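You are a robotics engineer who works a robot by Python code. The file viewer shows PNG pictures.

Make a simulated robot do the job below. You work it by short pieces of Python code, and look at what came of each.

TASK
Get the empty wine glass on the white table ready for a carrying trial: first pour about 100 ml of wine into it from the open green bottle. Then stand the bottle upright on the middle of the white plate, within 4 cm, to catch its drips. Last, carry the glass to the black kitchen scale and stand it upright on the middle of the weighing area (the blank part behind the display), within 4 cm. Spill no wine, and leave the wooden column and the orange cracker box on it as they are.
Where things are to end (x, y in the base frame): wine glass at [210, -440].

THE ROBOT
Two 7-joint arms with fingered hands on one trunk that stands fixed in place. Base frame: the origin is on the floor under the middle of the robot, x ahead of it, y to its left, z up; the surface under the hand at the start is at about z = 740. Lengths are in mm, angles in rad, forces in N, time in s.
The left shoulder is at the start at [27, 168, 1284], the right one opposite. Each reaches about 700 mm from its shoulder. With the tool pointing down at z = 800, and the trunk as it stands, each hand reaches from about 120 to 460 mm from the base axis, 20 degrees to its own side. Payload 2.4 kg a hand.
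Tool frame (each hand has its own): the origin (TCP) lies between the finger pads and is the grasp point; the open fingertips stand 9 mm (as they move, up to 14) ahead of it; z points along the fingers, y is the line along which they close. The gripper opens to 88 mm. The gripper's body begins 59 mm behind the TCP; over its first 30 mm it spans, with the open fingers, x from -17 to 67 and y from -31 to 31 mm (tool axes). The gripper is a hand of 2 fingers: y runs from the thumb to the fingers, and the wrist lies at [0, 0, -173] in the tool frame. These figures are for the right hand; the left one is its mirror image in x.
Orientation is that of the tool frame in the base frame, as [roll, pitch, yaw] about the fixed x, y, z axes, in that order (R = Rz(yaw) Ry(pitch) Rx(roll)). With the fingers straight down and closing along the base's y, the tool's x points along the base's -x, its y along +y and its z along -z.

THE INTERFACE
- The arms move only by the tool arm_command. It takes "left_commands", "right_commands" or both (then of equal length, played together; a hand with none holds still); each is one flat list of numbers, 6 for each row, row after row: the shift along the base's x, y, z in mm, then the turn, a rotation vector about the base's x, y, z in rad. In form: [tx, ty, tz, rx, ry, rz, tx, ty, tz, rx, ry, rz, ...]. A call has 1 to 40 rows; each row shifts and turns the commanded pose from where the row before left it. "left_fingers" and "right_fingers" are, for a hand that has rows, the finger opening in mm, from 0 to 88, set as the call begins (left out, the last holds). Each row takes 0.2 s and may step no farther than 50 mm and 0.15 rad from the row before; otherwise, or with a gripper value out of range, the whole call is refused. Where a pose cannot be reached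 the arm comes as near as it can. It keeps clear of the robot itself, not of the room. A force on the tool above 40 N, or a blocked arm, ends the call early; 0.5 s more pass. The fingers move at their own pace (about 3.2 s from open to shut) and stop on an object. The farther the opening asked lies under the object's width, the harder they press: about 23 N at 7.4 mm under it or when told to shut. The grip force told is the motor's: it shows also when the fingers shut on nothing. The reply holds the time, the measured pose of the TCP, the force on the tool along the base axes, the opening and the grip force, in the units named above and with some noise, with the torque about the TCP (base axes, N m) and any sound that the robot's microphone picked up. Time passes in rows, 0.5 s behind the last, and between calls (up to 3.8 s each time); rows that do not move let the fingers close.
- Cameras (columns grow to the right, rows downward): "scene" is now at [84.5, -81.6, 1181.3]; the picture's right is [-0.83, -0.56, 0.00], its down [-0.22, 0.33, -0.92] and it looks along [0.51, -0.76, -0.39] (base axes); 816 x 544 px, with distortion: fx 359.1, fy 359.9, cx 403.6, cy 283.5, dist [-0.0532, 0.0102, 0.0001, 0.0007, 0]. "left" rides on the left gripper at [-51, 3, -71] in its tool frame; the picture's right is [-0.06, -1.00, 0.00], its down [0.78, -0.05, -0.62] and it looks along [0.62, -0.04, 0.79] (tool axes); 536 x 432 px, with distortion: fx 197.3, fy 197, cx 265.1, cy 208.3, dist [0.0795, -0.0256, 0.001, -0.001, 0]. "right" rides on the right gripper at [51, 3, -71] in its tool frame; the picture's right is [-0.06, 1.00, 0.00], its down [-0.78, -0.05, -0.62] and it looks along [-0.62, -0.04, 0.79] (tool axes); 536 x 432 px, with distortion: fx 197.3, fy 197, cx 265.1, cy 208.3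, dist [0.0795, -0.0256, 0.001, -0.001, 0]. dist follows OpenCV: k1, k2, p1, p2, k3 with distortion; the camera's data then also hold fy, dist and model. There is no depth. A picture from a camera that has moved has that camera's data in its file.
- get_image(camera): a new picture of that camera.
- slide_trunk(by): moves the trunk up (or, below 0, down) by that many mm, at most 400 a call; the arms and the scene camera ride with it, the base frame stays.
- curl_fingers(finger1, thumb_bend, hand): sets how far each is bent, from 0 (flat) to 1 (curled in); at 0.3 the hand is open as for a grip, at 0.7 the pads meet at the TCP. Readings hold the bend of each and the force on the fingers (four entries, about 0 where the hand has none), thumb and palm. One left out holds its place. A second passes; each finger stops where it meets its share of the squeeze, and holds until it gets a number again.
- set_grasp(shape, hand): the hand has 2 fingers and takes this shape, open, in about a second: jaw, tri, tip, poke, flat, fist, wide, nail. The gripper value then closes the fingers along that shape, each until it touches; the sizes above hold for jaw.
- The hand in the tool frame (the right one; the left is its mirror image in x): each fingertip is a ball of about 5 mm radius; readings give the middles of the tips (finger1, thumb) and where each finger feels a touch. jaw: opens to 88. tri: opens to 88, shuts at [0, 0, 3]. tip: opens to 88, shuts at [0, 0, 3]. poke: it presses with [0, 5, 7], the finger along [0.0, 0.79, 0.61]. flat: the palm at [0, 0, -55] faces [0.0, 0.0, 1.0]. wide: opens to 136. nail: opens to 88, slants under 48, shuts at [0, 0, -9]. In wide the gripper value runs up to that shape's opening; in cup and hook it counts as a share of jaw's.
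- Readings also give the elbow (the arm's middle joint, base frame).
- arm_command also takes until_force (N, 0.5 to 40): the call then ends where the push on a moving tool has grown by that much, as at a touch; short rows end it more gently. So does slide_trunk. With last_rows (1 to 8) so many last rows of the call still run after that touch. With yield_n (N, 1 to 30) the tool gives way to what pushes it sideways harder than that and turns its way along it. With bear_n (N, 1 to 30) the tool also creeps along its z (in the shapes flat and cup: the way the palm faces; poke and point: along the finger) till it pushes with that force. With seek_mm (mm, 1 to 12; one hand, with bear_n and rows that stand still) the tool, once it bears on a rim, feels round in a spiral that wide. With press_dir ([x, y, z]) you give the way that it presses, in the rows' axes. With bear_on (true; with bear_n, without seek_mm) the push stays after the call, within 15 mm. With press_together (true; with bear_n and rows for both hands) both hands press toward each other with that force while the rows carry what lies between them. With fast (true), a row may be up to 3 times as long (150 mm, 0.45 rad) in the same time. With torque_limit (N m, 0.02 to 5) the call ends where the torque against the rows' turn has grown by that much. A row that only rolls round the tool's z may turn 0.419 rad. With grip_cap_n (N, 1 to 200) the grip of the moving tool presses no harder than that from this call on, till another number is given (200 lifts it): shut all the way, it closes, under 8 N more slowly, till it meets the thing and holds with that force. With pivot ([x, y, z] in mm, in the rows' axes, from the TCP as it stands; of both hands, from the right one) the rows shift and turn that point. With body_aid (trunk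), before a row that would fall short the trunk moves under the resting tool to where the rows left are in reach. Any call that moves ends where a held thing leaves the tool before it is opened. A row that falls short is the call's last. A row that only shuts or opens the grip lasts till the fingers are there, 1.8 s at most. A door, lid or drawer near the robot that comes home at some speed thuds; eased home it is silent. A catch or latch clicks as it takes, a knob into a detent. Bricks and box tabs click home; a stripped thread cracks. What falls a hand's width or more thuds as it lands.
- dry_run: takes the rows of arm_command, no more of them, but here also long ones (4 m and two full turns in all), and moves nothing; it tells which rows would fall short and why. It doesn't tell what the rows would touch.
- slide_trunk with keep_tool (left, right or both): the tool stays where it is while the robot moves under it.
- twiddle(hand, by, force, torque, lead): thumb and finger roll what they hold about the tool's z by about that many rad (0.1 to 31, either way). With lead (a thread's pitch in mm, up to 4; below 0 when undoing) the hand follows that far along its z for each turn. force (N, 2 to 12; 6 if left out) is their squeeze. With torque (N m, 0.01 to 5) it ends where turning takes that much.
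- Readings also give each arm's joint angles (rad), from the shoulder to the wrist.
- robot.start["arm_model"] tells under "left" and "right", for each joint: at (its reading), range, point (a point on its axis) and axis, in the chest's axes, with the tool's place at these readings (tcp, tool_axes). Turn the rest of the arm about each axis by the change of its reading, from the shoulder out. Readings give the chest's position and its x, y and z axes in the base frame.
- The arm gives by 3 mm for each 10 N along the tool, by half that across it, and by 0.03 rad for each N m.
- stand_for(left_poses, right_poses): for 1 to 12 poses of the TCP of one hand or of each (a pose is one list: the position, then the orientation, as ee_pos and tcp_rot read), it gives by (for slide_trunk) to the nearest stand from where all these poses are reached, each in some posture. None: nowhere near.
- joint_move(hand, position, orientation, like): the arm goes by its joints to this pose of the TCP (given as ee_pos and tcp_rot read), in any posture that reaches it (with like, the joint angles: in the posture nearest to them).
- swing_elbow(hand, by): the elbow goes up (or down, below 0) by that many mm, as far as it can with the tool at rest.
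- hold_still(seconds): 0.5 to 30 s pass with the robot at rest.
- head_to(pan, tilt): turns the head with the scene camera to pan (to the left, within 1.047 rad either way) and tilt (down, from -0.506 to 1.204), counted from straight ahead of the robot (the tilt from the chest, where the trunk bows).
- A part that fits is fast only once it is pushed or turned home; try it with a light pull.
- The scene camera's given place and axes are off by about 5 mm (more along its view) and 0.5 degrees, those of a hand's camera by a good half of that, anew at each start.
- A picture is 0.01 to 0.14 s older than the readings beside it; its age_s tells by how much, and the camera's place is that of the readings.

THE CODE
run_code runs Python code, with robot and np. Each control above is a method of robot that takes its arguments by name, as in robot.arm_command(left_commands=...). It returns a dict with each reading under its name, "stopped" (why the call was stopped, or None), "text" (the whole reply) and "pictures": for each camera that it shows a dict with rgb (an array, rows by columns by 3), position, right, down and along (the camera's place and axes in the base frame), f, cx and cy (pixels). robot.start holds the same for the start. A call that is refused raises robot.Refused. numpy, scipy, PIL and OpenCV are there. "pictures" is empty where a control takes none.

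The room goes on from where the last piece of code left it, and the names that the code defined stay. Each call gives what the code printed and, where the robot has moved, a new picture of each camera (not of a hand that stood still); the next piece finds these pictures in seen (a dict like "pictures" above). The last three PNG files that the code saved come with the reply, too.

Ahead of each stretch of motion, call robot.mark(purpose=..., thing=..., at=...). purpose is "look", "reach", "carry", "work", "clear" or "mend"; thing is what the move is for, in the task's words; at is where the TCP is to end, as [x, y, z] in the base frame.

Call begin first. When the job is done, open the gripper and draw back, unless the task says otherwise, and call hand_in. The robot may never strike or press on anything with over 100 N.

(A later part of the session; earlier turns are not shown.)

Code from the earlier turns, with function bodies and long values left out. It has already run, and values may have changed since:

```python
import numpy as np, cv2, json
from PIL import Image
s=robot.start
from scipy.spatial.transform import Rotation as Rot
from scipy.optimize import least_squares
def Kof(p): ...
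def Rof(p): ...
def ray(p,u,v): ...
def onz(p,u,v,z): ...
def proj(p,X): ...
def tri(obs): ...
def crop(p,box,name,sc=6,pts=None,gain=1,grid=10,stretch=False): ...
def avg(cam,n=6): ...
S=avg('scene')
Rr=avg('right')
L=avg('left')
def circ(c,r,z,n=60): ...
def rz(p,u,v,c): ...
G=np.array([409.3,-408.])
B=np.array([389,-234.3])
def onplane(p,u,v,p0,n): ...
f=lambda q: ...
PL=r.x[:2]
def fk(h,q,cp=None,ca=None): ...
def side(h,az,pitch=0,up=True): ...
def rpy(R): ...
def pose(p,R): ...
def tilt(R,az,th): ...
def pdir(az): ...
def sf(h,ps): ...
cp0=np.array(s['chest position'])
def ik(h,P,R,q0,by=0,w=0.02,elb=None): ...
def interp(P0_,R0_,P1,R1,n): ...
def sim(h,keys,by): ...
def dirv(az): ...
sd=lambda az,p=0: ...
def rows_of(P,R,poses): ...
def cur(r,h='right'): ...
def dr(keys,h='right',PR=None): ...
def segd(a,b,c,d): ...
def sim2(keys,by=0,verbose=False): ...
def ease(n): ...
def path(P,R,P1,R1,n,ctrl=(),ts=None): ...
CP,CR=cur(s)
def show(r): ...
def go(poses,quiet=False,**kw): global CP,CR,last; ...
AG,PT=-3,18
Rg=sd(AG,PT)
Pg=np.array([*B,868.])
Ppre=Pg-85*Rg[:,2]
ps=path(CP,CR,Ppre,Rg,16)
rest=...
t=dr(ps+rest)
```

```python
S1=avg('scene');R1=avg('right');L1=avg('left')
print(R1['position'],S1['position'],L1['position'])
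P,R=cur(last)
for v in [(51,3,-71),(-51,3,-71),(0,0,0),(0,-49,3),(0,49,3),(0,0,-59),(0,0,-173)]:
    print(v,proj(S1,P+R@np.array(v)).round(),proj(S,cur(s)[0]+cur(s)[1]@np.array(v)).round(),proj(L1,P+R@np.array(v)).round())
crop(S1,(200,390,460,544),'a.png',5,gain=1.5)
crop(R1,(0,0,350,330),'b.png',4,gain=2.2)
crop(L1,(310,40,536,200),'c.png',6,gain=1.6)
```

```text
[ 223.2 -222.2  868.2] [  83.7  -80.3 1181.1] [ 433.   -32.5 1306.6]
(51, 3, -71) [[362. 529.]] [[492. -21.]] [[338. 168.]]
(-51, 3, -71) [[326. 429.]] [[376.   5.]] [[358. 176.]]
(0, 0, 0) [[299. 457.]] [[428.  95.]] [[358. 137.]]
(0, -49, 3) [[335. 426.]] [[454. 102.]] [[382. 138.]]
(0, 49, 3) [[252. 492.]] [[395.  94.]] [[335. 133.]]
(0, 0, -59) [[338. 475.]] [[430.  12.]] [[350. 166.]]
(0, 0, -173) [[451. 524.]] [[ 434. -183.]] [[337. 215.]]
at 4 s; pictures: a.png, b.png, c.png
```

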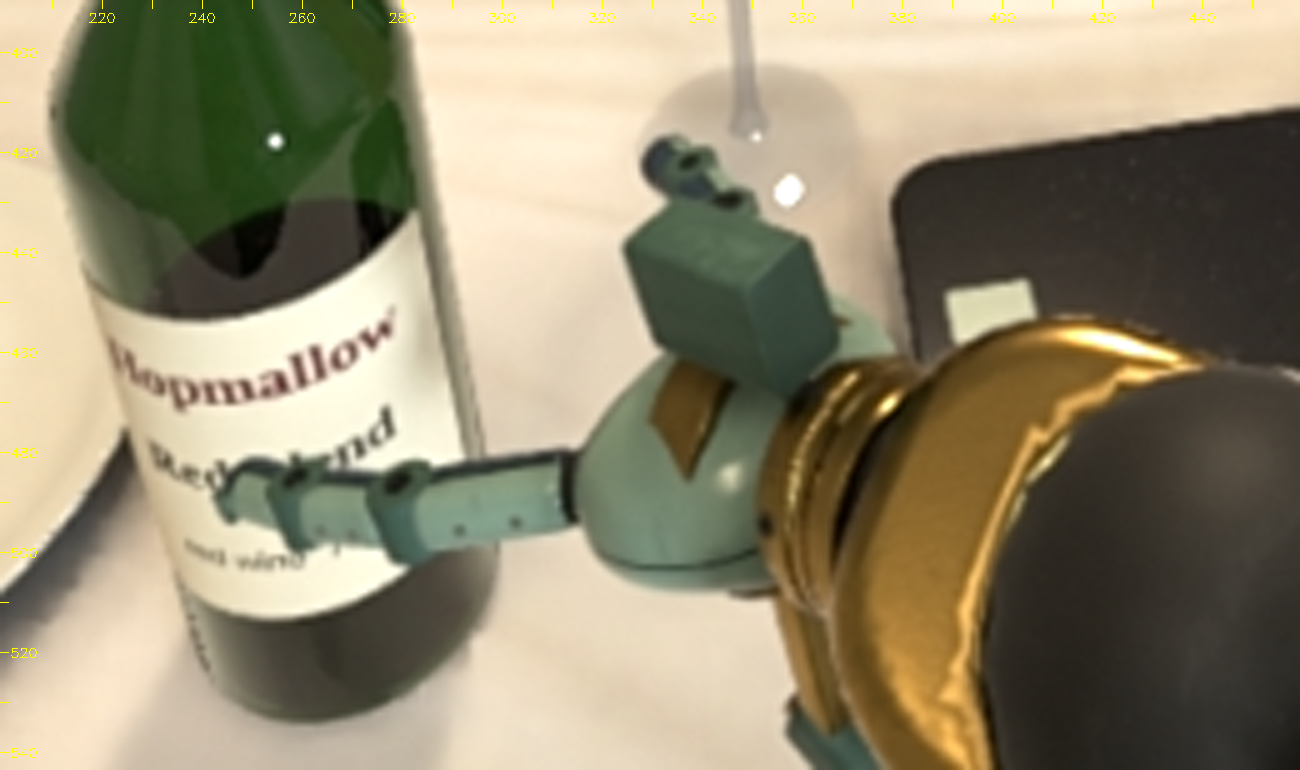

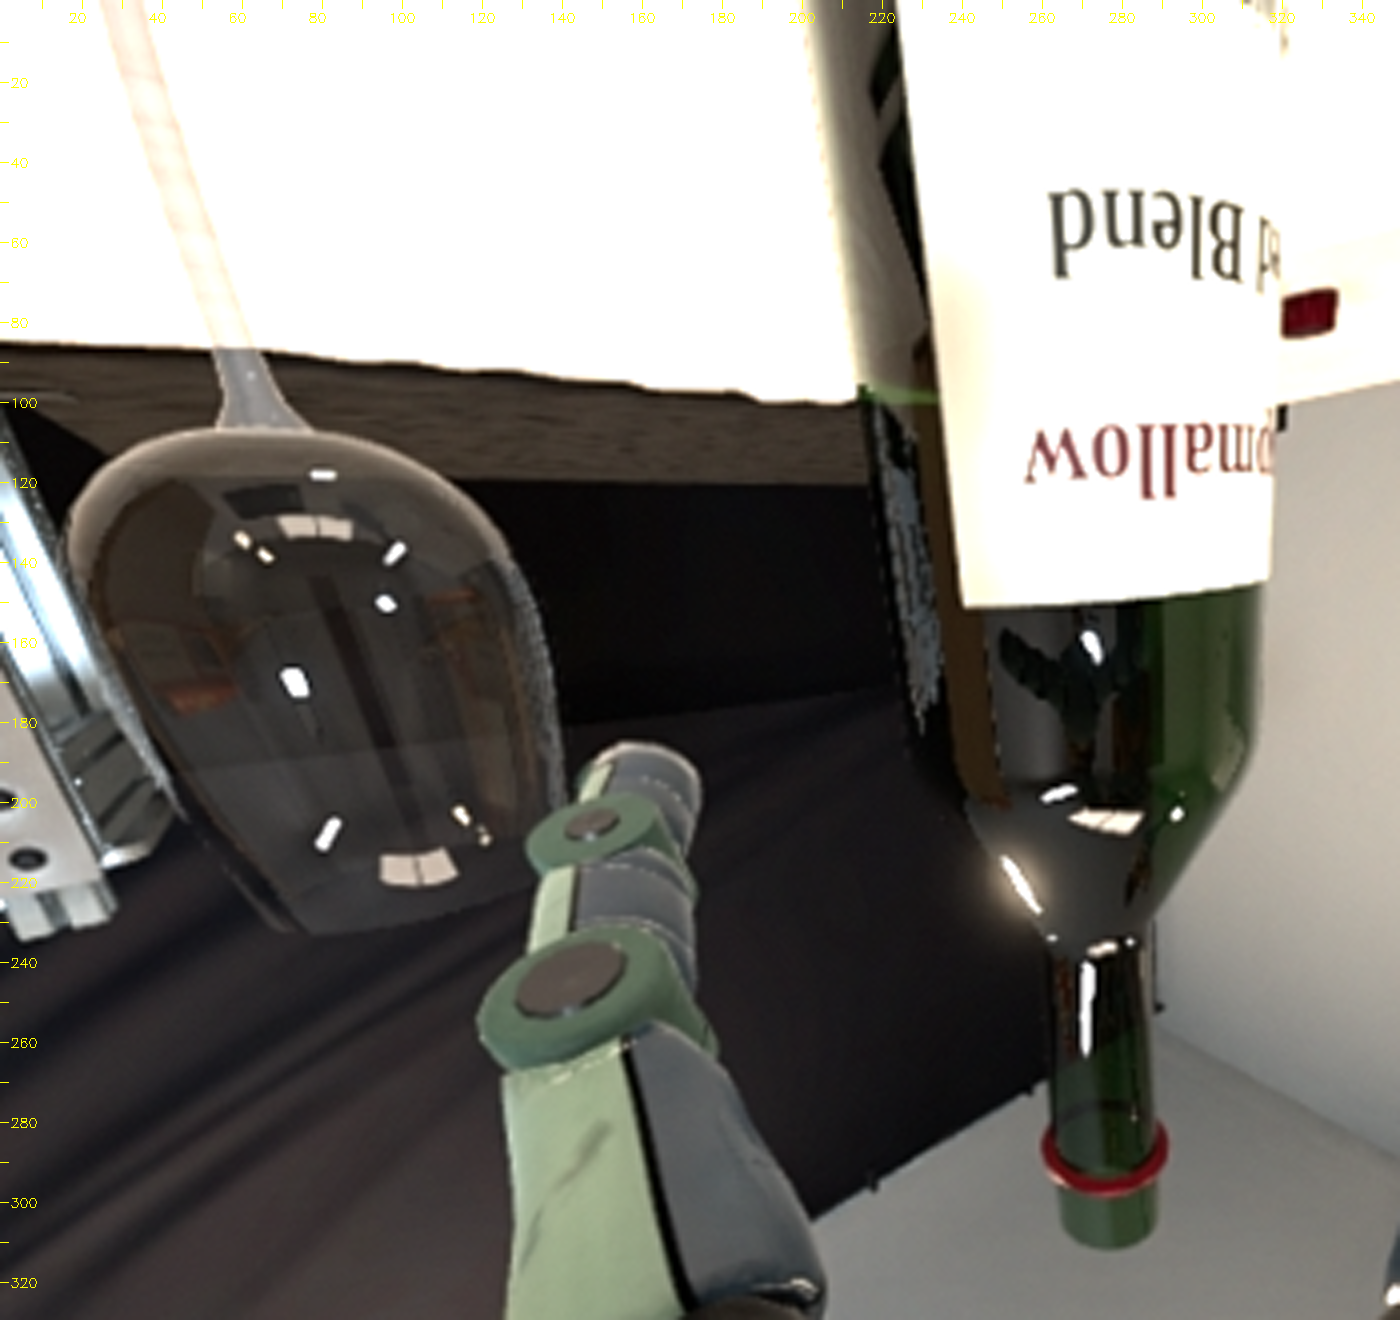

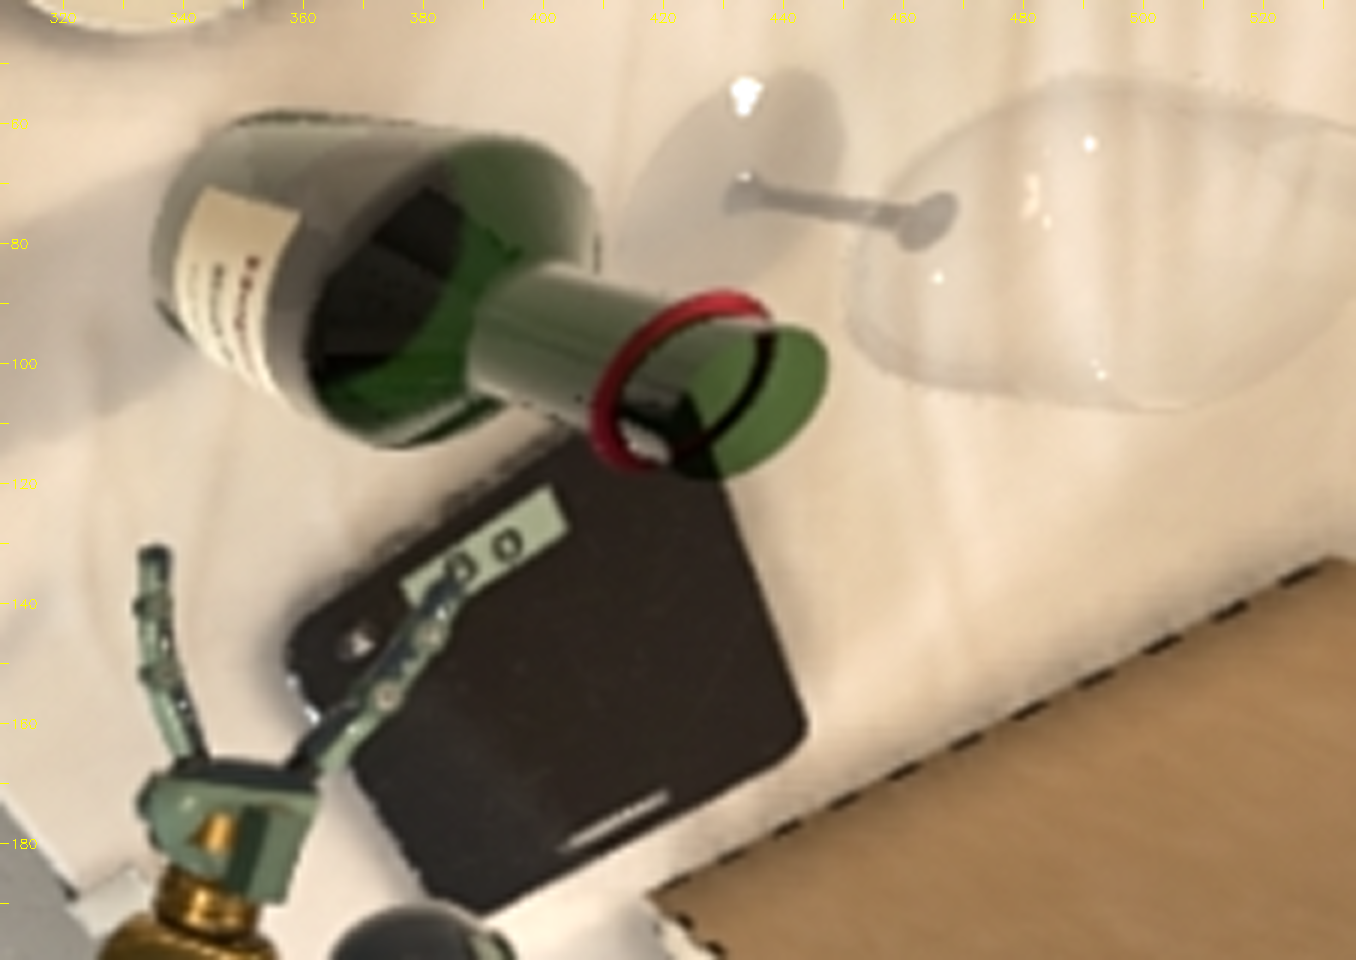

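```python
def edge(p,v,u0,u1):
    a=p['rgb'][v-1:v+2,u0:u1+1].mean((0,2));g=np.abs(np.diff(a));i=int(np.argmax(g));lo=max(i-1,0);hi=min(i+2,len(g))
    return u0+.5+float((g[lo:hi]*np.arange(lo,hi)).sum()/g[lo:hi].sum())
for v,u in [(5,201),(30,204),(60,208),(90,213),(125,317),(160,315),(180,314),(278,262),(275,287),(303,264),(303,288)]:
    e=edge(R1,v,u-3,u+3); print('B',v,round(e,1),rz(R1,e,v,B))
for uv in [(25.5,3),(36.5,3),(52,82),(63.5,82),(54,106),(76.5,106.5),(16.5,135),(25,160),(42,196),(71,231),(127,139),(137,162),(140.5,188)]: print('G',uv,rz(R1,*uv,G))
print('ring',tri([(S,225.7,316.5),(Rr,358.2,191.5),(L,422.5,103),(R1,275.7,286.7)]))
print(rz(R1,275.7,286.7,B), proj(R1,circ(B,14,1039)).max(0))
prof=[(843,7),(846,17),(850,23),(855,28),(860,31),(870,35),(880,37),(890,37.5),(900,37.2),(920,35.5),(950,31.5)]
pts=np.vstack([proj(R1,circ(G,r,z,90)) for z,r in prof])
crop(R1,(0,85,160,245),'a.png',7,gain=2.5,pts=pts)
pts=np.vstack([proj(S,circ(G,r,z,60)) for z,r in prof])
p=dict(S); p['rgb']=(S['rgb']-110)*3.2; crop(p,(300,290,395,390),'b.png',10,pts=pts)
```

```text
B 5 199.5 (-36.1, 794.1)
B 30 203.6 (-35.7, 805.6)
B 60 207.8 (-35.7, 820.7)
B 90 212.6 (-35.4, 837.2)
B 125 317.4 (39.1, 863.1)
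B 160 315.1 (38.4, 887.7)
B 180 313.5 (37.7, 903.4)
B 278 262.2 (-10.8, 1003.2)
B 275 287.7 (15.0, 1000.4)
B 303 264.6 (-10.2, 1035.0)
B 303 288.6 (15.2, 1035.5)
G (25.5, 3) (-2.5, 766.2)
G (36.5, 3) (4.2, 765.0)
G (52, 82) (-2.0, 819.2)
G (63.5, 82) (5.2, 818.5)
G (54, 106) (-6.3, 837.1)
G (76.5, 106.5) (7.9, 836.8)
G (16.5, 135) (-34.0, 859.1)
G (25, 160) (-35.4, 878.2)
G (42, 196) (-35.1, 908.7)
G (71, 231) (-27.4, 945.8)
G (127, 139) (37.2, 865.0)
G (137, 162) (39.9, 888.0)
G (140.5, 188) (36.3, 915.9)
ring (array([ 389.5, -233.5, 1017.6]), [2.4, 3.6, 2.0, 2.2])
(2.5, 1015.2) [287.47890835 316.62350517]
at 4 s; pictures: a.png, b.png
```

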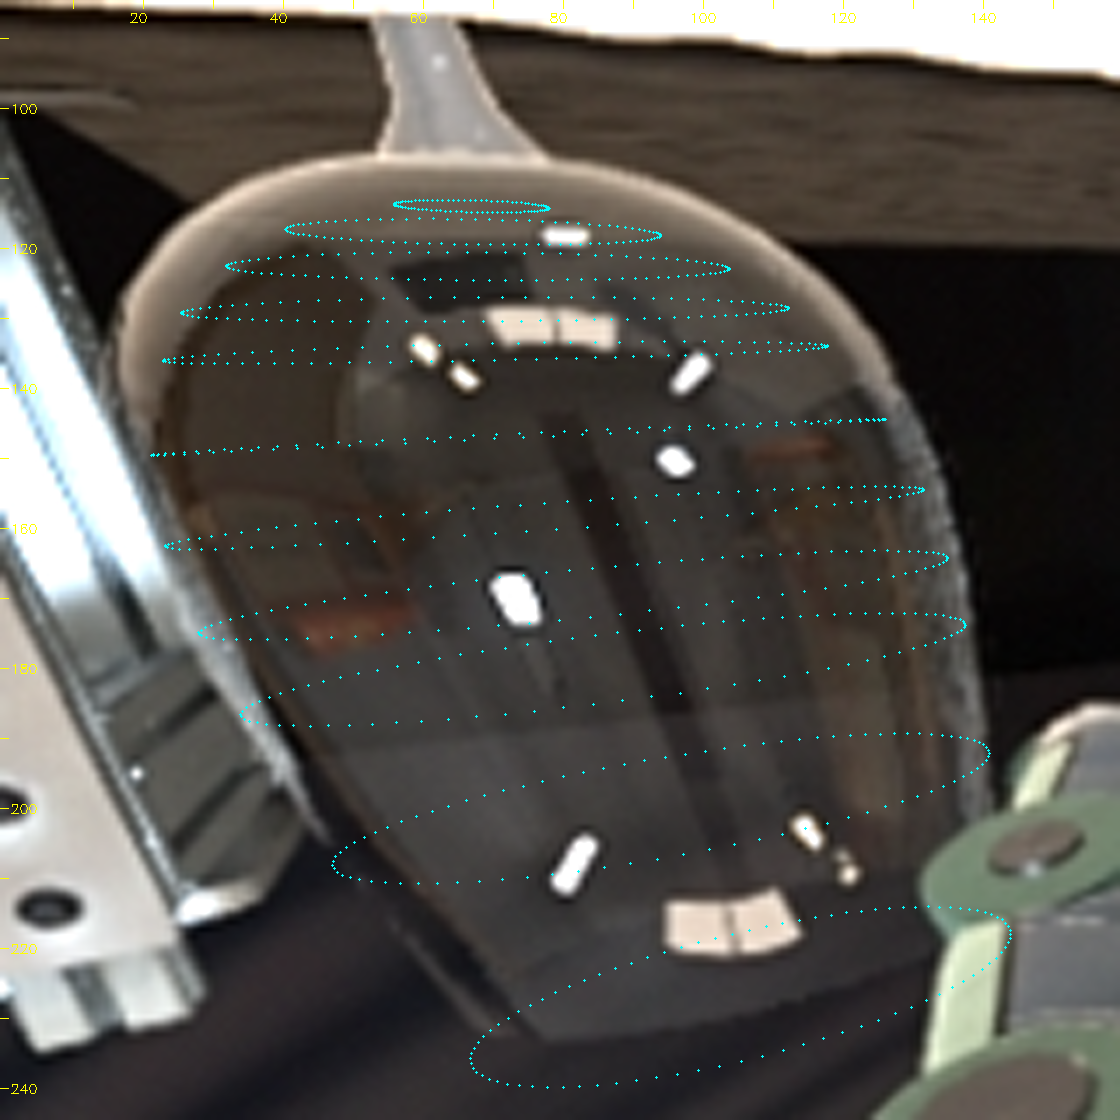

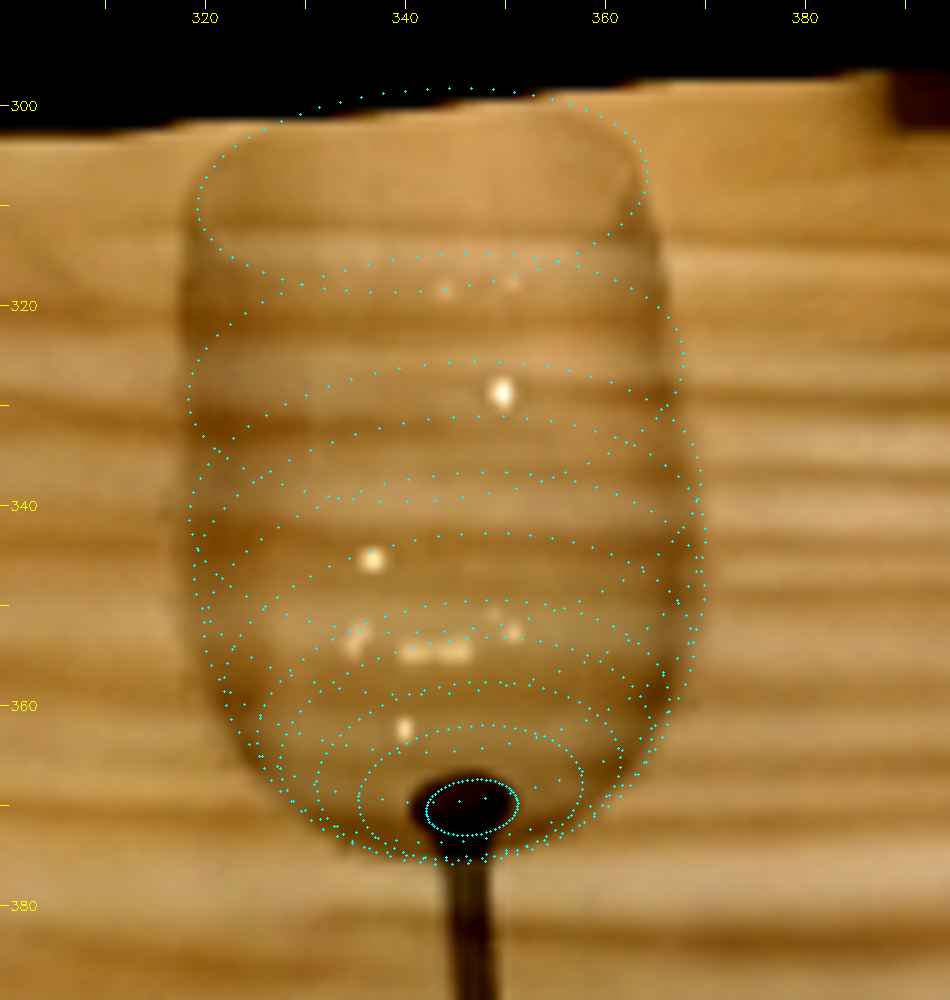

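```python
def corr(p,d):
    q=dict(p);Rc=Rof(p); q['position']=np.array(p['position'])+Rc.T@d[:3]
    Rn=Rot.from_rotvec(d[3:]).as_matrix()@Rc; q['right'],q['down'],q['along']=Rn; return q
views=dict(S=(S,0),S1=(S1,0),R=(Rr,1),R1=(R1,1),L=(L,2),L1=(L1,2))
T={'ring':[('S',225.7,316.5),('R',358.2,191.5),('L',422.5,103),('R1',275.7,286.7),('L1',423.2,102.7)],
'mouth':[('S',221.7,297),('R',362.3,199.3),('L',432.7,106.7)],
'st':[('S',345.7,370),('R',253.8,162.3),('L',462.7,76.7),('R1',65.3,106.5),('L1',463.7,76.2)],
'sb':[('S',349.4,415.5),('R',255.2,148),('L',432.7,72)],
'cap':[('S',44,419.3),('R',342.6,242.8),('R1',326.5,77.7)],
'T':[('S',409,500.7),('R',284,68.5),('L',369,147),('L1',369,146.5)],
'disp':[('S',401.5,465),('R',267,92),('L',390,132.2)],
'col':[('S',491,346.5),('L',531,133),('R',111,109)],
'lab':[('S',282.7,432),('R',329.2,140.2),('R1',240.5,151.2)]}
Ps,Rs=cur(s);Pn,Rn=cur(last)
# the tool pose that belongs to picture R1 (arm had settled)
Pn2=R1['position']-Rn@(Rs.T@(Rr['position']-Ps)); print(Pn,Pn2)
fa,fb=np.array([0,49.2,3.3]),np.array([0,-49.2,3.3])
K=[('S',395.5,94.5,Ps+Rs@fa),('S',454.5,102.3,Ps+Rs@fb),('S1',251,488.5,Pn2+Rn@fa),('S1',333.5,422.5,Pn2+Rn@fb),('L1',335.2,132.5,Pn2+Rn@fa),('L1',383.7,138.3,Pn2+Rn@fb)]
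names=list(T)
X0=np.concatenate([np.zeros(18)]+[tri([(views[a][0],u,v) for a,u,v in T[n]])[0] for n in names])
sig=np.array([4,4,6,.008,.008,.008]+[2.5,2.5,3.5,.005,.005,.005]*2)
def f(x):
    V={k:corr(p,x[6*i:6*i+6]) for k,(p,i) in views.items()};e=[x[:18]/sig]
    X=x[18:].reshape(-1,3)
    for j,n in enumerate(names):
        for a,u,v in T[n]: e.append((proj(V[a],X[j])[0]-[u,v])/0.6)
    for a,u,v,Y in K: e.append((proj(V[a],Y)[0]-[u,v])/1.0)
    for (u,v),t in [((174.7,197),fb),((158,184.7),fb),((366.5,186),fa),((381.5,172.7),fa)]:
        o,d=ray(V['R'],u,v); e.append([(np.linalg.norm(np.cross(Ps+Rs@t-o,d))-5.5)/0.7])
    e.append((X[0,:2]-X[1,:2])/.3);e.append((X[2,:2]-X[3,:2])/.3)
    return np.concatenate(e)
r=least_squares(f,X0,x_scale=np.r_[sig,np.ones(len(X0)-18)],loss='soft_l1');D=r.x[:18].reshape(3,6)
print(D.round(4),np.sqrt(np.mean(r.fun**2)));X=r.x[18:].reshape(-1,3)
for n,x in zip(names,X):print(n,x.round(1))
DC=dict(scene=D[0],right=D[1],left=D[2])
Sc,R1c=corr(S,D[0]),corr(R1,D[1]);B=X[:2,:2].mean(0);G=X[2:4,:2].mean(0)
for u,v in [(199.5,5),(212.6,90),(317.4,125),(315.1,160)]: print(rz(R1c,u,v,B))
for uv in [(54,106),(76.5,106.5),(40,108.3),(95,110.5),(30,113),(107,116),(20,123),(120,127.5),(16.5,135),(127,139),(22,155),(133.5,152),(30,173),(137,163),(42,196),(140.5,188),(71,232)]: print('G',uv,rz(R1c,*uv,G))
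print([rz(Sc,*uv,G) for uv in [(318,311),(363.5,307),(326.5,421),(372,418)]])
```

```text
[ 305.1 -229.4  894.5] [ 304.93750734 -228.78080605  894.82879805]
[[ 0.0084  0.1978 -1.8849  0.0038 -0.0021  0.0053]
 [-0.1233  2.5557 -1.0246 -0.0028  0.0018 -0.0076]
 [ 0.0566  0.1101  1.0379  0.0002  0.0032  0.0053]] 0.5957178415401557
ring [ 389.5 -233.  1017.8]
mouth [ 389.6 -233.  1037.8]
st [ 409.5 -408.6  837.2]
sb [ 409.5 -408.6  746.7]
cap [ 818.  -103.6  745.9]
T [ 239.9 -329.3  761.8]
disp [ 279.2 -369.4  758.4]
col [ 295.7 -742.4  744.4]
lab [ 354.4 -248.6  878. ]
(-37.4, 794.3)
(-37.0, 838.1)
(38.3, 865.0)
(37.4, 889.9)
G (54, 106) (-7.0, 837.0)
G (76.5, 106.5) (7.3, 836.8)
G (40, 108.3) (-15.9, 839.1)
G (95, 110.5) (19.2, 839.6)
G (30, 113) (-22.7, 842.8)
G (107, 116) (26.7, 844.2)
G (20, 123) (-30.4, 850.3)
G (120, 127.5) (33.9, 854.4)
G (16.5, 135) (-35.0, 859.1)
G (127, 139) (36.7, 865.3)
G (22, 155) (-36.8, 874.3)
G (133.5, 152) (38.8, 878.2)
G (30, 173) (-37.0, 888.8)
G (137, 163) (39.0, 889.5)
G (42, 196) (-36.3, 908.9)
G (140.5, 188) (35.5, 916.5)
G (71, 232) (-29.0, 947.1)
[(33.1, 945.8), (-31.1, 946.4), (37.8, 743.9), (-37.0, 737.8)]
at 4 s; pictures: none, as the robot has not moved
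```

```python
Pg=np.array([B[0]+0.5,B[1]+0.3,868.])
robot.mark(purpose='reach',thing='green bottle',at=Pg.tolist())
go(path(CP,CR,Pg,Rg,7))
p,r_=cur(last)
if not last['stopped'] and np.linalg.norm(last['right_ft_force'])<2.5 and abs(p[1]-Pg[1])<2.5:
    go([(CP,CR)]*5,right_fingers=55)
    print(last['text'])
```

```text
{'stopped': None, 'clock': 5.9, 'ee_pos': [387.0, -231.7, 866.9], 'ft_force': [0.2, -0.1, -0.5], 'moment': [0.03, 0.0, 0.02], 'gripper_width': 87.9, 'grip_force': 0.2, 'joint angles': [-0.216, 0.15, 0.033, 1.522, -0.342, -0.031, -1.068], 'elbow': [-10.8, -209.8, 1018.1], 'chest position': [11.2, -0.2, 1284.4]}
err [-3.1  1.  -1.1] [-0.0016  0.0017 -0.0056]
{'stopped': None, 'clock': 7.7, 'ee_pos': [386.6, -232.0, 866.9], 'ft_force': [-1.4, 0.1, 0.3], 'moment': [0.06, -0.03, 0.06], 'gripper_width': 66.0, 'grip_force': 22.9, 'joint angles': [-0.216, 0.154, 0.03, 1.522, -0.339, -0.031, -1.066], 'elbow': [-12.1, -208.1, 1017.9], 'chest position': [10.9, -0.4, 1284.4]}
err [-3.5  0.7 -1.1] [-0.0005  0.0007 -0.0027]
clock: 7.7
left_ee_pos: [382.6, -33.9, 1236.3]
left_tcp_rot: [-3.141, -0.004, 3.142]
left_ft_force: [-0.1, 0.9, -0.7]
left_mean force: [-0.05, 0.14, 0.11]
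left_moment: [-0.03, 0.05, 0.0]
left_gripper_width: 88.0
left_grip_force: 0.1
left_shape: jaw
left_bend: [0.3, 0.3]
left_finger forces: [0.0, 0.1, 0.0, 0.0, 0.0, 0.0]
left_fingertips: [[-0.3, 48.7, 2.6], [0.2, -49.0, 3.1]]
left_joint angles: [1.702, 0.159, -1.236, 1.447, -1.508, 1.932, -0.253]
left_elbow: [294.8, 183.8, 1320.9]
right_ee_pos: [386.6, -232.0, 866.9]
right_tcp_rot: [-3.14, 1.256, 3.088]
right_ft_force: [-1.4, 0.1, 0.3]
right_mean force: [-0.22, -0.44, -0.04]
right_moment: [0.06, -0.03, 0.06]
right_gripper_width: 66.0
right_grip_force: 22.9
right_shape: jaw
right_bend: [0.4, 0.41]
right_finger forces: [23.7, 0.0, 0.0, 0.0, 24.3, 0.0]
right_fingertips: [[0.0, 37.7, 3.6], [0.3, -38.5, 3.9]]
right_touch: [[-0.2, 36.4, 3.8], [0.3, -35.8, -1.8]]
right_joint angles: [-0.216, 0.154, 0.03, 1.522, -0.339, -0.031, -1.066]
right_elbow: [-12.1, -208.1, 1017.9]
right joints allow a turn about the tool's z of: [4.189, -3.316]
trunk travel left (down, up): [-513.0, 337.0]
chest position: [10.9, -0.4, 1284.4]
chest axes: [[0.9996, 0.0, -0.0292], [0.0, 1.0, 0.0008], [0.0292, -0.0008, 0.9996]]
head pan, tilt: [-0.977, 0.401]
at 8 s; pictures: scene, right
```

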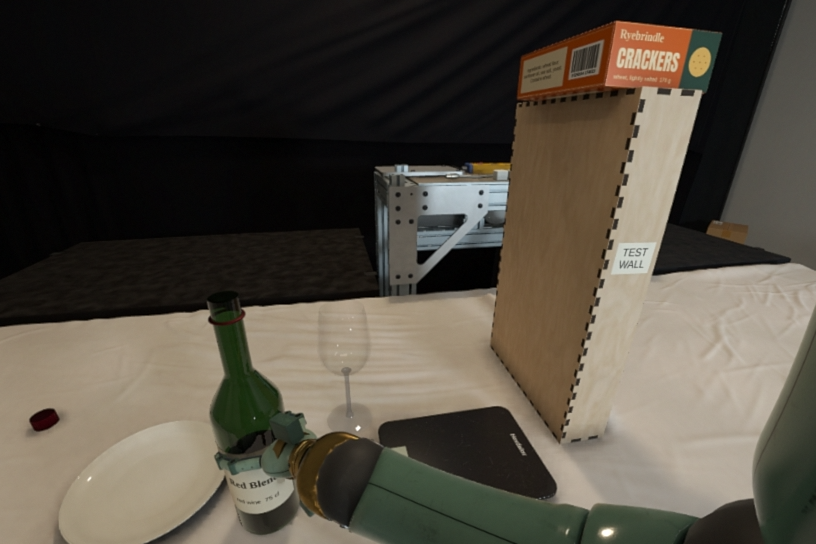

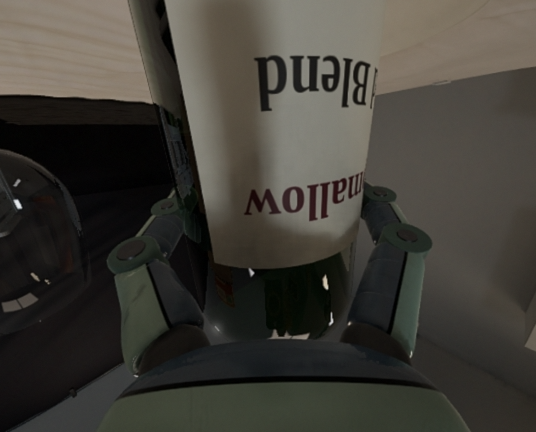

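```python
Pm,Rm=cur(last); mouth_t=Rm.T@(np.array([*B,1037.8])-Pm); ax_t=Rm.T@np.array([0,0,1.]); print(mouth_t,ax_t)
Rg_img=avg('right',3)
for z in [834,837,840,843]: print(z,np.linalg.norm(onz(Sc,265,429.7,z)[:2]-B).round(1))
def cap(th,rb=35.3,rn=11.5,z0=5):
    zs=np.arange(z0,298,.5)+.25; rr=np.interp(zs,[0,176,216,298],[rb,rb,rn,rn]); t=np.radians(th)
    d=(298-zs)*np.cos(t)/np.sin(t)-rn; c=np.clip(d/rr,-1,1)
    return (rr**2*(np.arcsin(c)+np.pi/2+c*np.sqrt(1-c*c))).sum()*.5/1000
print([(th,round(cap(th))) for th in [60,65,70,72,74,76,78,80,82,83,84,85,86,87,88,89,90,91,92,93,94]])
gz=np.array([837,839.4,843.5,852,862,876,889,912,946]);gr=np.array([7,17.5,24.7,32,35.8,37.8,38,36,31.])
def gvol(z,w=1.5):
    zs=np.arange(837+w,z,.1); return (np.pi*(np.interp(zs-w*np.clip((862-zs)/25,0,1),gz,gr)-w*np.clip((zs-835)/20,0,1))**2).sum()*.1/1000
print([(z,round(gvol(z,1)),round(gvol(z,2.5))) for z in range(850,895,3)])
robot.mark(purpose='carry',thing='green bottle',at=(CP+[0,0,45]).tolist())
ps=path(CP,CR,CP+[0,0,45],CR,6)
go(ps+[ps[-1]]*3); print(last['right_mean force'],last.get('right_touch'),last['right_fingertips'])
```

```text
[-163.43497505   -0.92622065  -50.04757419] [-0.95085946 -0.00049312 -0.30962242]
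834 38.9
837 35.8
840 32.8
843 29.9
[(60, 770), (65, 768), (70, 765), (72, 760), (74, 748), (76, 729), (78, 700), (80, 655), (82, 585), (83, 542), (84, 497), (85, 451), (86, 403), (87, 355), (88, 308), (89, 261), (90, 215), (91, 172), (92, 131), (93, 94), (94, 61)]
[(850, 19, 15), (853, 28, 23), (856, 38, 32), (859, 48, 41), (862, 59, 51), (865, 70, 62), (868, 82, 72), (871, 94, 84), (874, 107, 95), (877, 119, 107), (880, 132, 118), (883, 145, 130), (886, 158, 142), (889, 171, 154), (892, 184, 166)]
{'stopped': None, 'clock': 10.4, 'ee_pos': [387.9, -233.8, 913.0], 'ft_force': [0.5, 0.6, -7.5], 'moment': [-0.01, 0.01, 0.04], 'gripper_width': 66.0, 'grip_force': 23.5, 'joint angles': [-0.267, 0.241, -0.016, 1.756, -0.288, -0.227, -1.033], 'elbow': [-23.5, -235.2, 1024.5], 'chest position': [11.0, -1.1, 1283.8]}
err [-2.2 -1.1  0. ] [-0.0006  0.0047 -0.0047]
[0.11, 0.15, -7.7] [[-0.2, 36.1, 4.2], [0.2, -36.7, -2.1]] [[0.0, 37.7, 3.6], [0.3, -38.5, 3.9]]
at 10 s; pictures: scene, right
```

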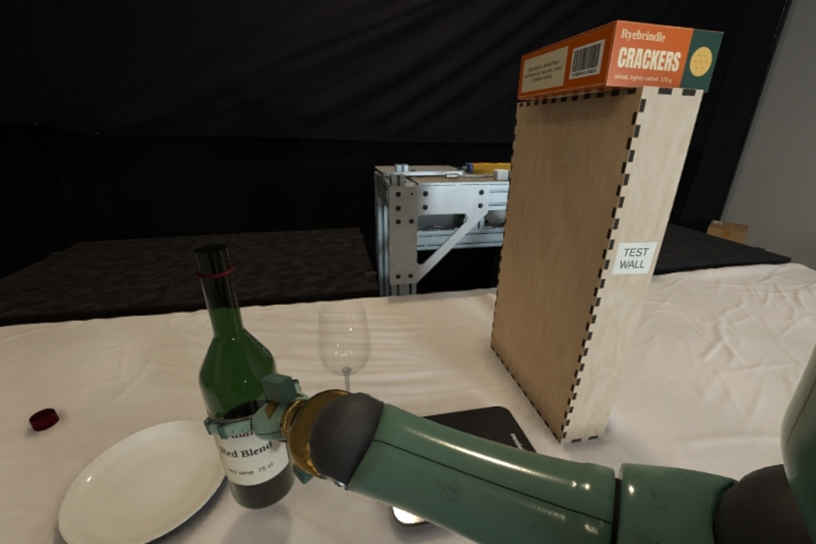

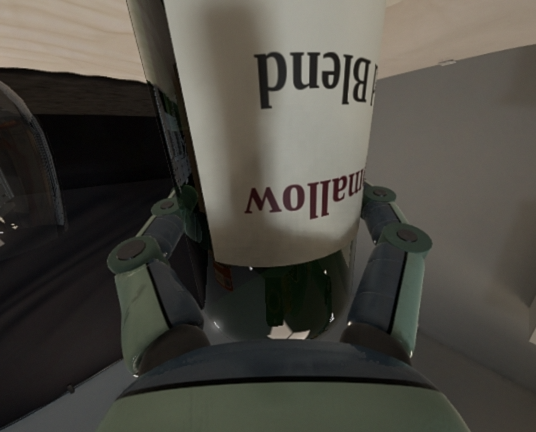

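```python
lip_t=mouth_t+np.array([0,-13.,0])-0.5*ax_t
def pourpose(th,h,back=6,az=None,lat=0):
    az=AZ if az is None else az
    R=tilt(sd(az,PT),az,th); lip=np.array([*(G-back*pdir(az)+lat*dirv(az)),946.+h]); return lip-R@lip_t,R
gl=np.vstack([circ(G,np.interp(z,gz,gr),z,40) for z in np.arange(840,947,5.3)])
def bclear(P,R):
    m=P+R@mouth_t;a=R@ax_t; d=gl-m; sx=-(d@a); rad=np.linalg.norm(d+np.outer(sx,a),axis=1)
    ss=np.arange(0,299,2.);rr=np.interp(ss,[0,16,20,24,80,122,298],[14,14,18,14,14,38,38])
    return np.hypot(sx[:,None]-ss,np.maximum(rad[:,None]-rr,0)).min()
def topour(az,n=24):
    P1,R1_=pourpose(68,35,az=az); out=[]
    for t in ease(n):
        a=AG+(az-AG)*t; out.append((CP+(P1-CP)*t+[0,0,18*np.sin(np.pi*t)],tilt(sd(a,PT),a,68*t)))
    return out
for az in [-25,-30,-35,-40]:
    ps=topour(az)
    print(az,ps[-1][0].round(),[round(bclear(*p)) for p in ps[::3]+ps[-1:]],dr(ps+[pourpose(80,24,az=az),pourpose(95,18,az=az),pourpose(68,35,az=az),([*PL,925],sd(-3,PT)),([*PL,868],sd(-3,PT))],PR=(CP,CR)))
    q=np.array(last['right_joint angles'])
    for p,r in ps+[pourpose(80,24,az=az),pourpose(89,18,az=az)]: q,e,er,pts=ik('right',p,r,q)
    print('   ',q.round(2),pts[3].round(),pts[5].round(),[(z,round(segd(S['position'],np.array([*G,z]),pts[3],pts[5]))) for z in [843,875,946]])
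p,r=cur(last); print(proj(corr(seen['scene'],D[0]),p+r@mouth_t))
```

```text
-25 [ 478. -254.  930.] [100, 100, 93, 83, 75, 66, 43, 26, 22] every row is in reach
    [ 0.06  0.1   0.1   1.48  0.43  0.05 -0.35] [  64. -197. 1016.] [ 310. -226.  976.] [(843, 37), (875, 49), (946, 79)]
-30 [ 492. -261.  930.] [100, 99, 91, 81, 73, 65, 42, 26, 22] every row is in reach
    [ 0.13 -0.    0.19  1.41  0.35  0.06 -0.39] [  83. -172. 1018.] [ 326. -218.  976.] [(843, 46), (875, 57), (946, 85)]
-35 [ 504. -268.  930.] [100, 98, 90, 79, 71, 63, 42, 26, 22] every row is in reach
    [ 0.22 -0.09  0.3   1.33  0.25  0.08 -0.41] [ 104. -151. 1024.] [ 343. -212.  976.] [(843, 54), (875, 64), (946, 89)]
-40 [ 516. -277.  930.] [100, 98, 88, 76, 68, 61, 41, 26, 22] every row is in reach
    [ 0.31 -0.17  0.42  1.24  0.16  0.13 -0.43] [ 127. -134. 1033.] [ 360. -207.  976.] [(843, 61), (875, 69), (946, 91)]
[[213.56322542 248.52564603]]
at 10 s; pictures: scene
```

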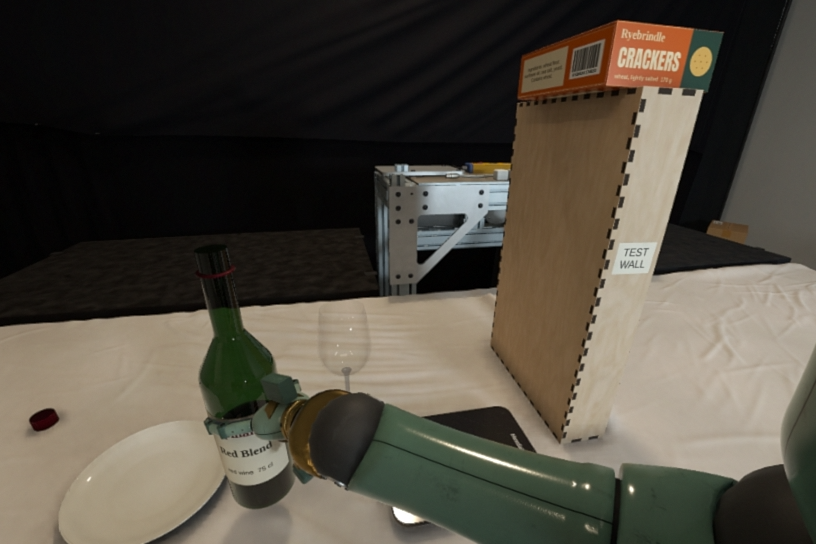

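```python
AZ=-35
ps=topour(AZ,22)
robot.mark(purpose='carry',thing='green bottle',at=ps[-1][0].tolist())
go(ps+[ps[-1]]*3); print(last['right_mean force'],last.get('right_touch'),last['right_fingertips'],last['right_finger forces'])
def bottle_pts(p,r):
    m=p+r@mouth_t;a=r@ax_t;e1=np.cross(a,[0.3,0.9,0.1]);e1/=np.linalg.norm(e1);e2=np.cross(a,e1);t=np.linspace(0,6.283,40)[:,None]
    return np.vstack([m-a*sx+rr*(np.cos(t)*e1+np.sin(t)*e2) for sx,rr in [(0,13.5),(20,16),(122,37.5),(297,37.5)]])
def view():
    global Sv,Lv
    Sv=corr(avg('scene',4),D[0]);Lv=corr(avg('left',4),D[2]);p,r=cur(last)
    X=np.vstack([bottle_pts(p,r),circ(G,31,946),circ(G,7,837)])
    crop(Sv,(150,250,400,420),'a.png',6,gain=1.5,pts=proj(Sv,X)); crop(Lv,(380,0,536,125),'b.png',8,gain=1.5,pts=proj(Lv,X))
view()
```

```text
{'stopped': None, 'clock': 15.6, 'ee_pos': [502.0, -268.6, 929.6], 'ft_force': [-0.2, 0.4, -7.2], 'moment': [-0.18, 0.16, 0.0], 'gripper_width': 64.6, 'grip_force': 23.4, 'joint angles': [0.223, -0.113, 0.361, 1.236, 0.049, 0.077, -0.59], 'elbow': [104.2, -146.7, 1026.4], 'chest position': [11.4, -1.6, 1284.5]}
err [-2.2 -0.2 -0.5] [ 0.0008  0.0017 -0.0027]
[-0.1, -0.1, -7.97] [[-0.1, 34.5, 4.0], [0.0, -38.3, -3.0]] [[0.0, 36.0, 3.7], [-0.6, -40.8, 3.1]] [20.4, 0.1, 0.1, 0.0, 27.4, 0.0]
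at 16 s; pictures: scene, right, a.png, b.png
```

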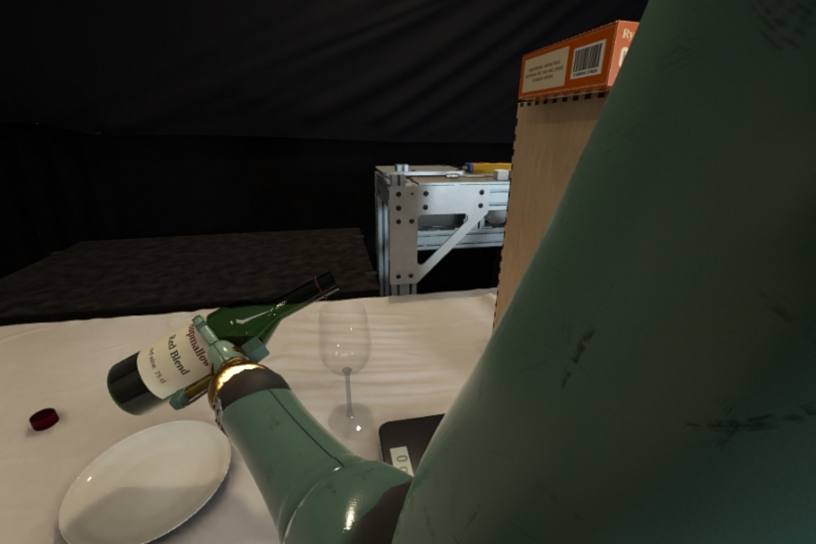

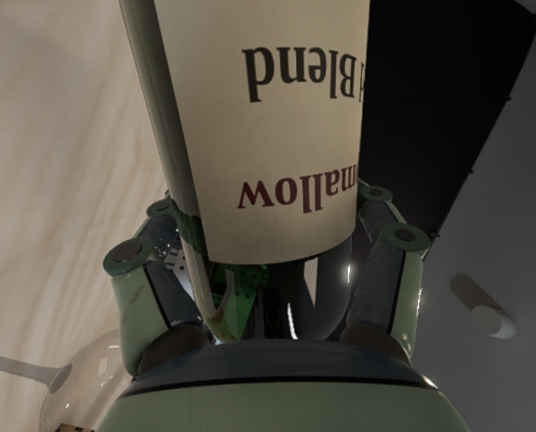

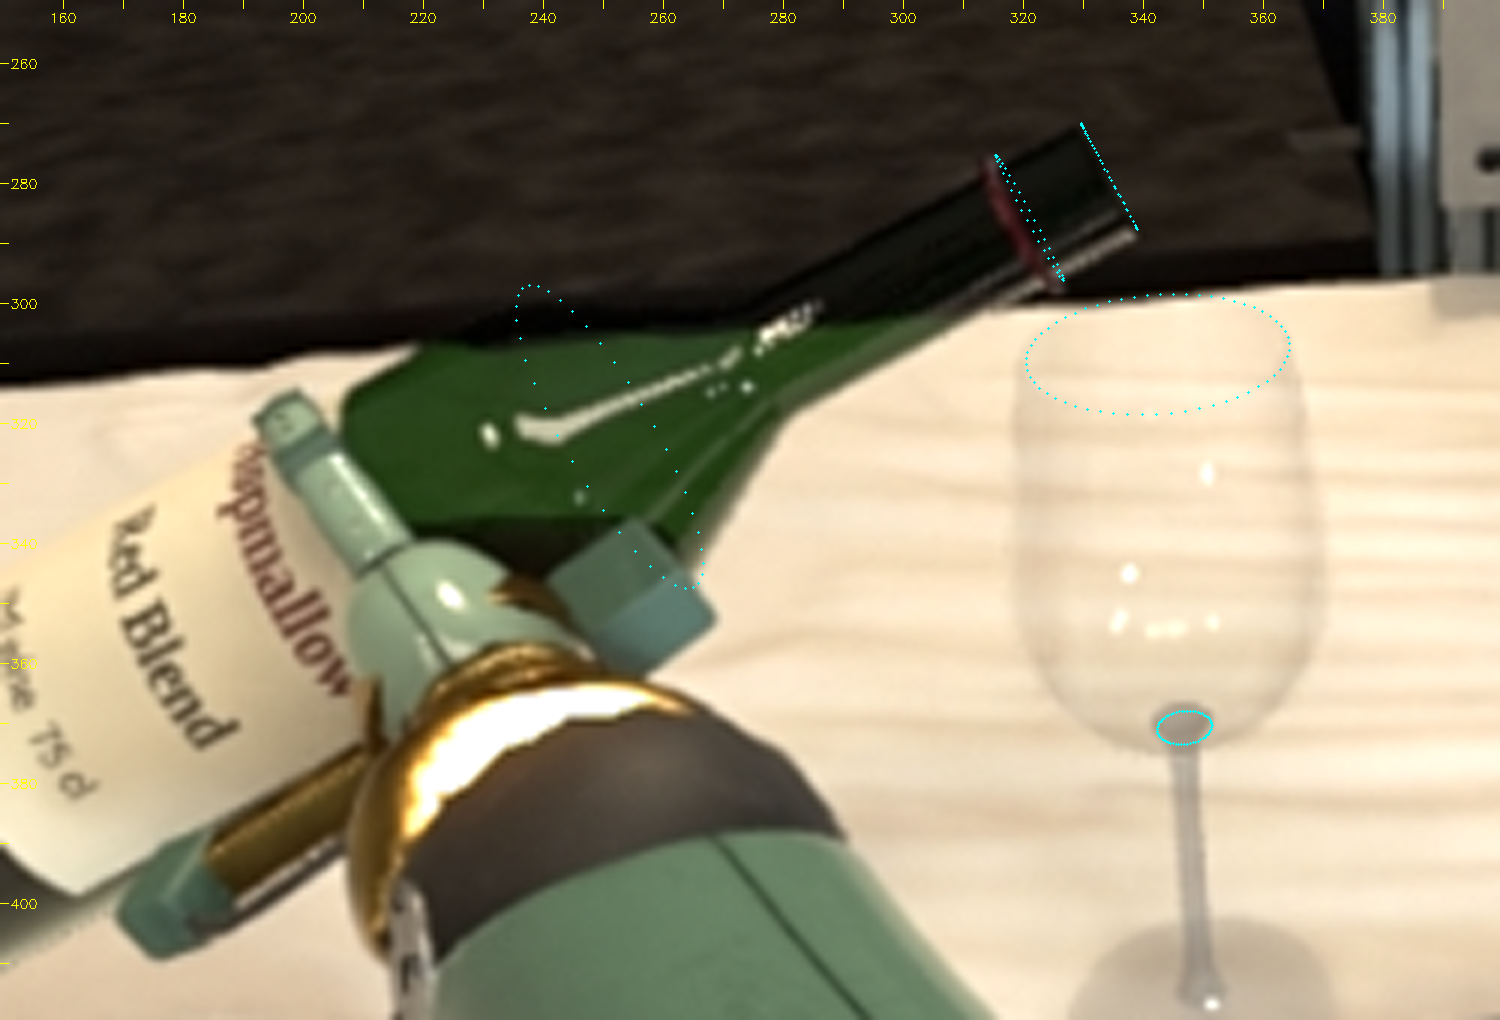

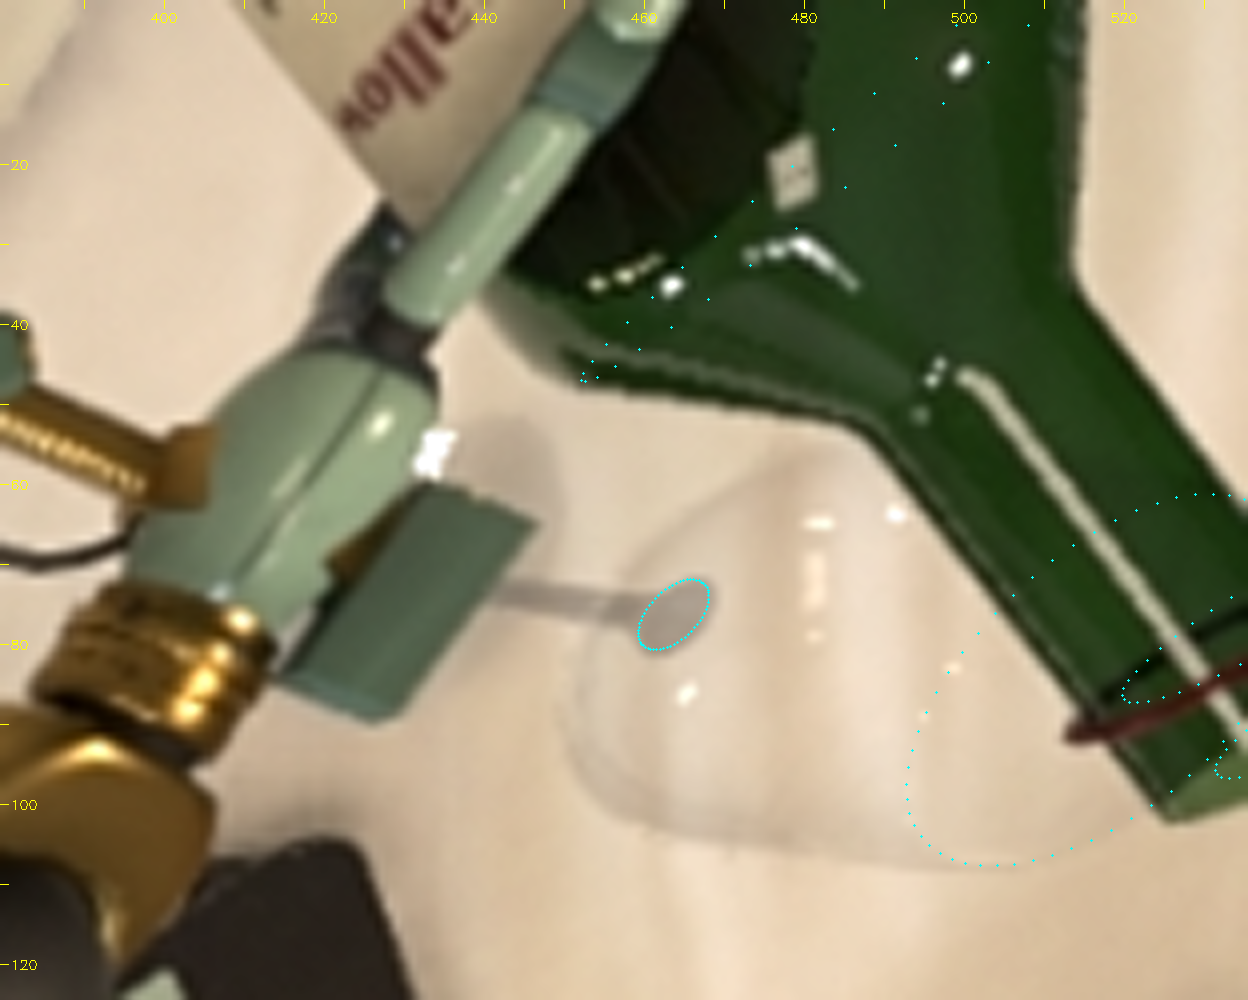

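```python
p,r=cur(last); ring=p+r@(mouth_t-20*ax_t)
us=proj(Sv,ring)[0];ul=proj(Lv,ring)[0];print(us,ul,proj(Sv,[*G,837.2]),proj(Lv,[*G,837.2]))
X,e=tri([(Sv,319.9,286.7),(Lv,ul[0]-5.3,ul[1]+5.2)]);print(ring,X,e,X-ring,r.T@(X-ring))
lip=p+r@lip_t+(X-ring);print('lip',lip,(lip[:2]-G)@pdir(AZ),(lip[:2]-G)@dirv(AZ))
R2=avg('right',3)
Image.fromarray(np.hstack([Rg_img['rgb'],R2['rgb']]).clip(0,255).astype(np.uint8)).resize((1608,648)).save('a.png')
crop(Sv,(300,260,380,330),'b.png',12,gain=3)
```

```text
[321.0783957  285.79648799] [535.84961065  77.05689988] [[346.87293032 370.57111611]] [[463.71616056  76.32611994]]
[ 423.7236687  -384.99713022  985.32371731] [ 417.6 -377.8  988.8] [0.6, 0.6] [-6.1236687   7.19713022  3.47628269] [ 3.67550038  4.09123616 -8.43415833]
lip [ 404.36522238 -396.55594348  984.05076235] -6.937723727132725 -11.161873431185981
at 16 s; pictures: a.png, b.png
```

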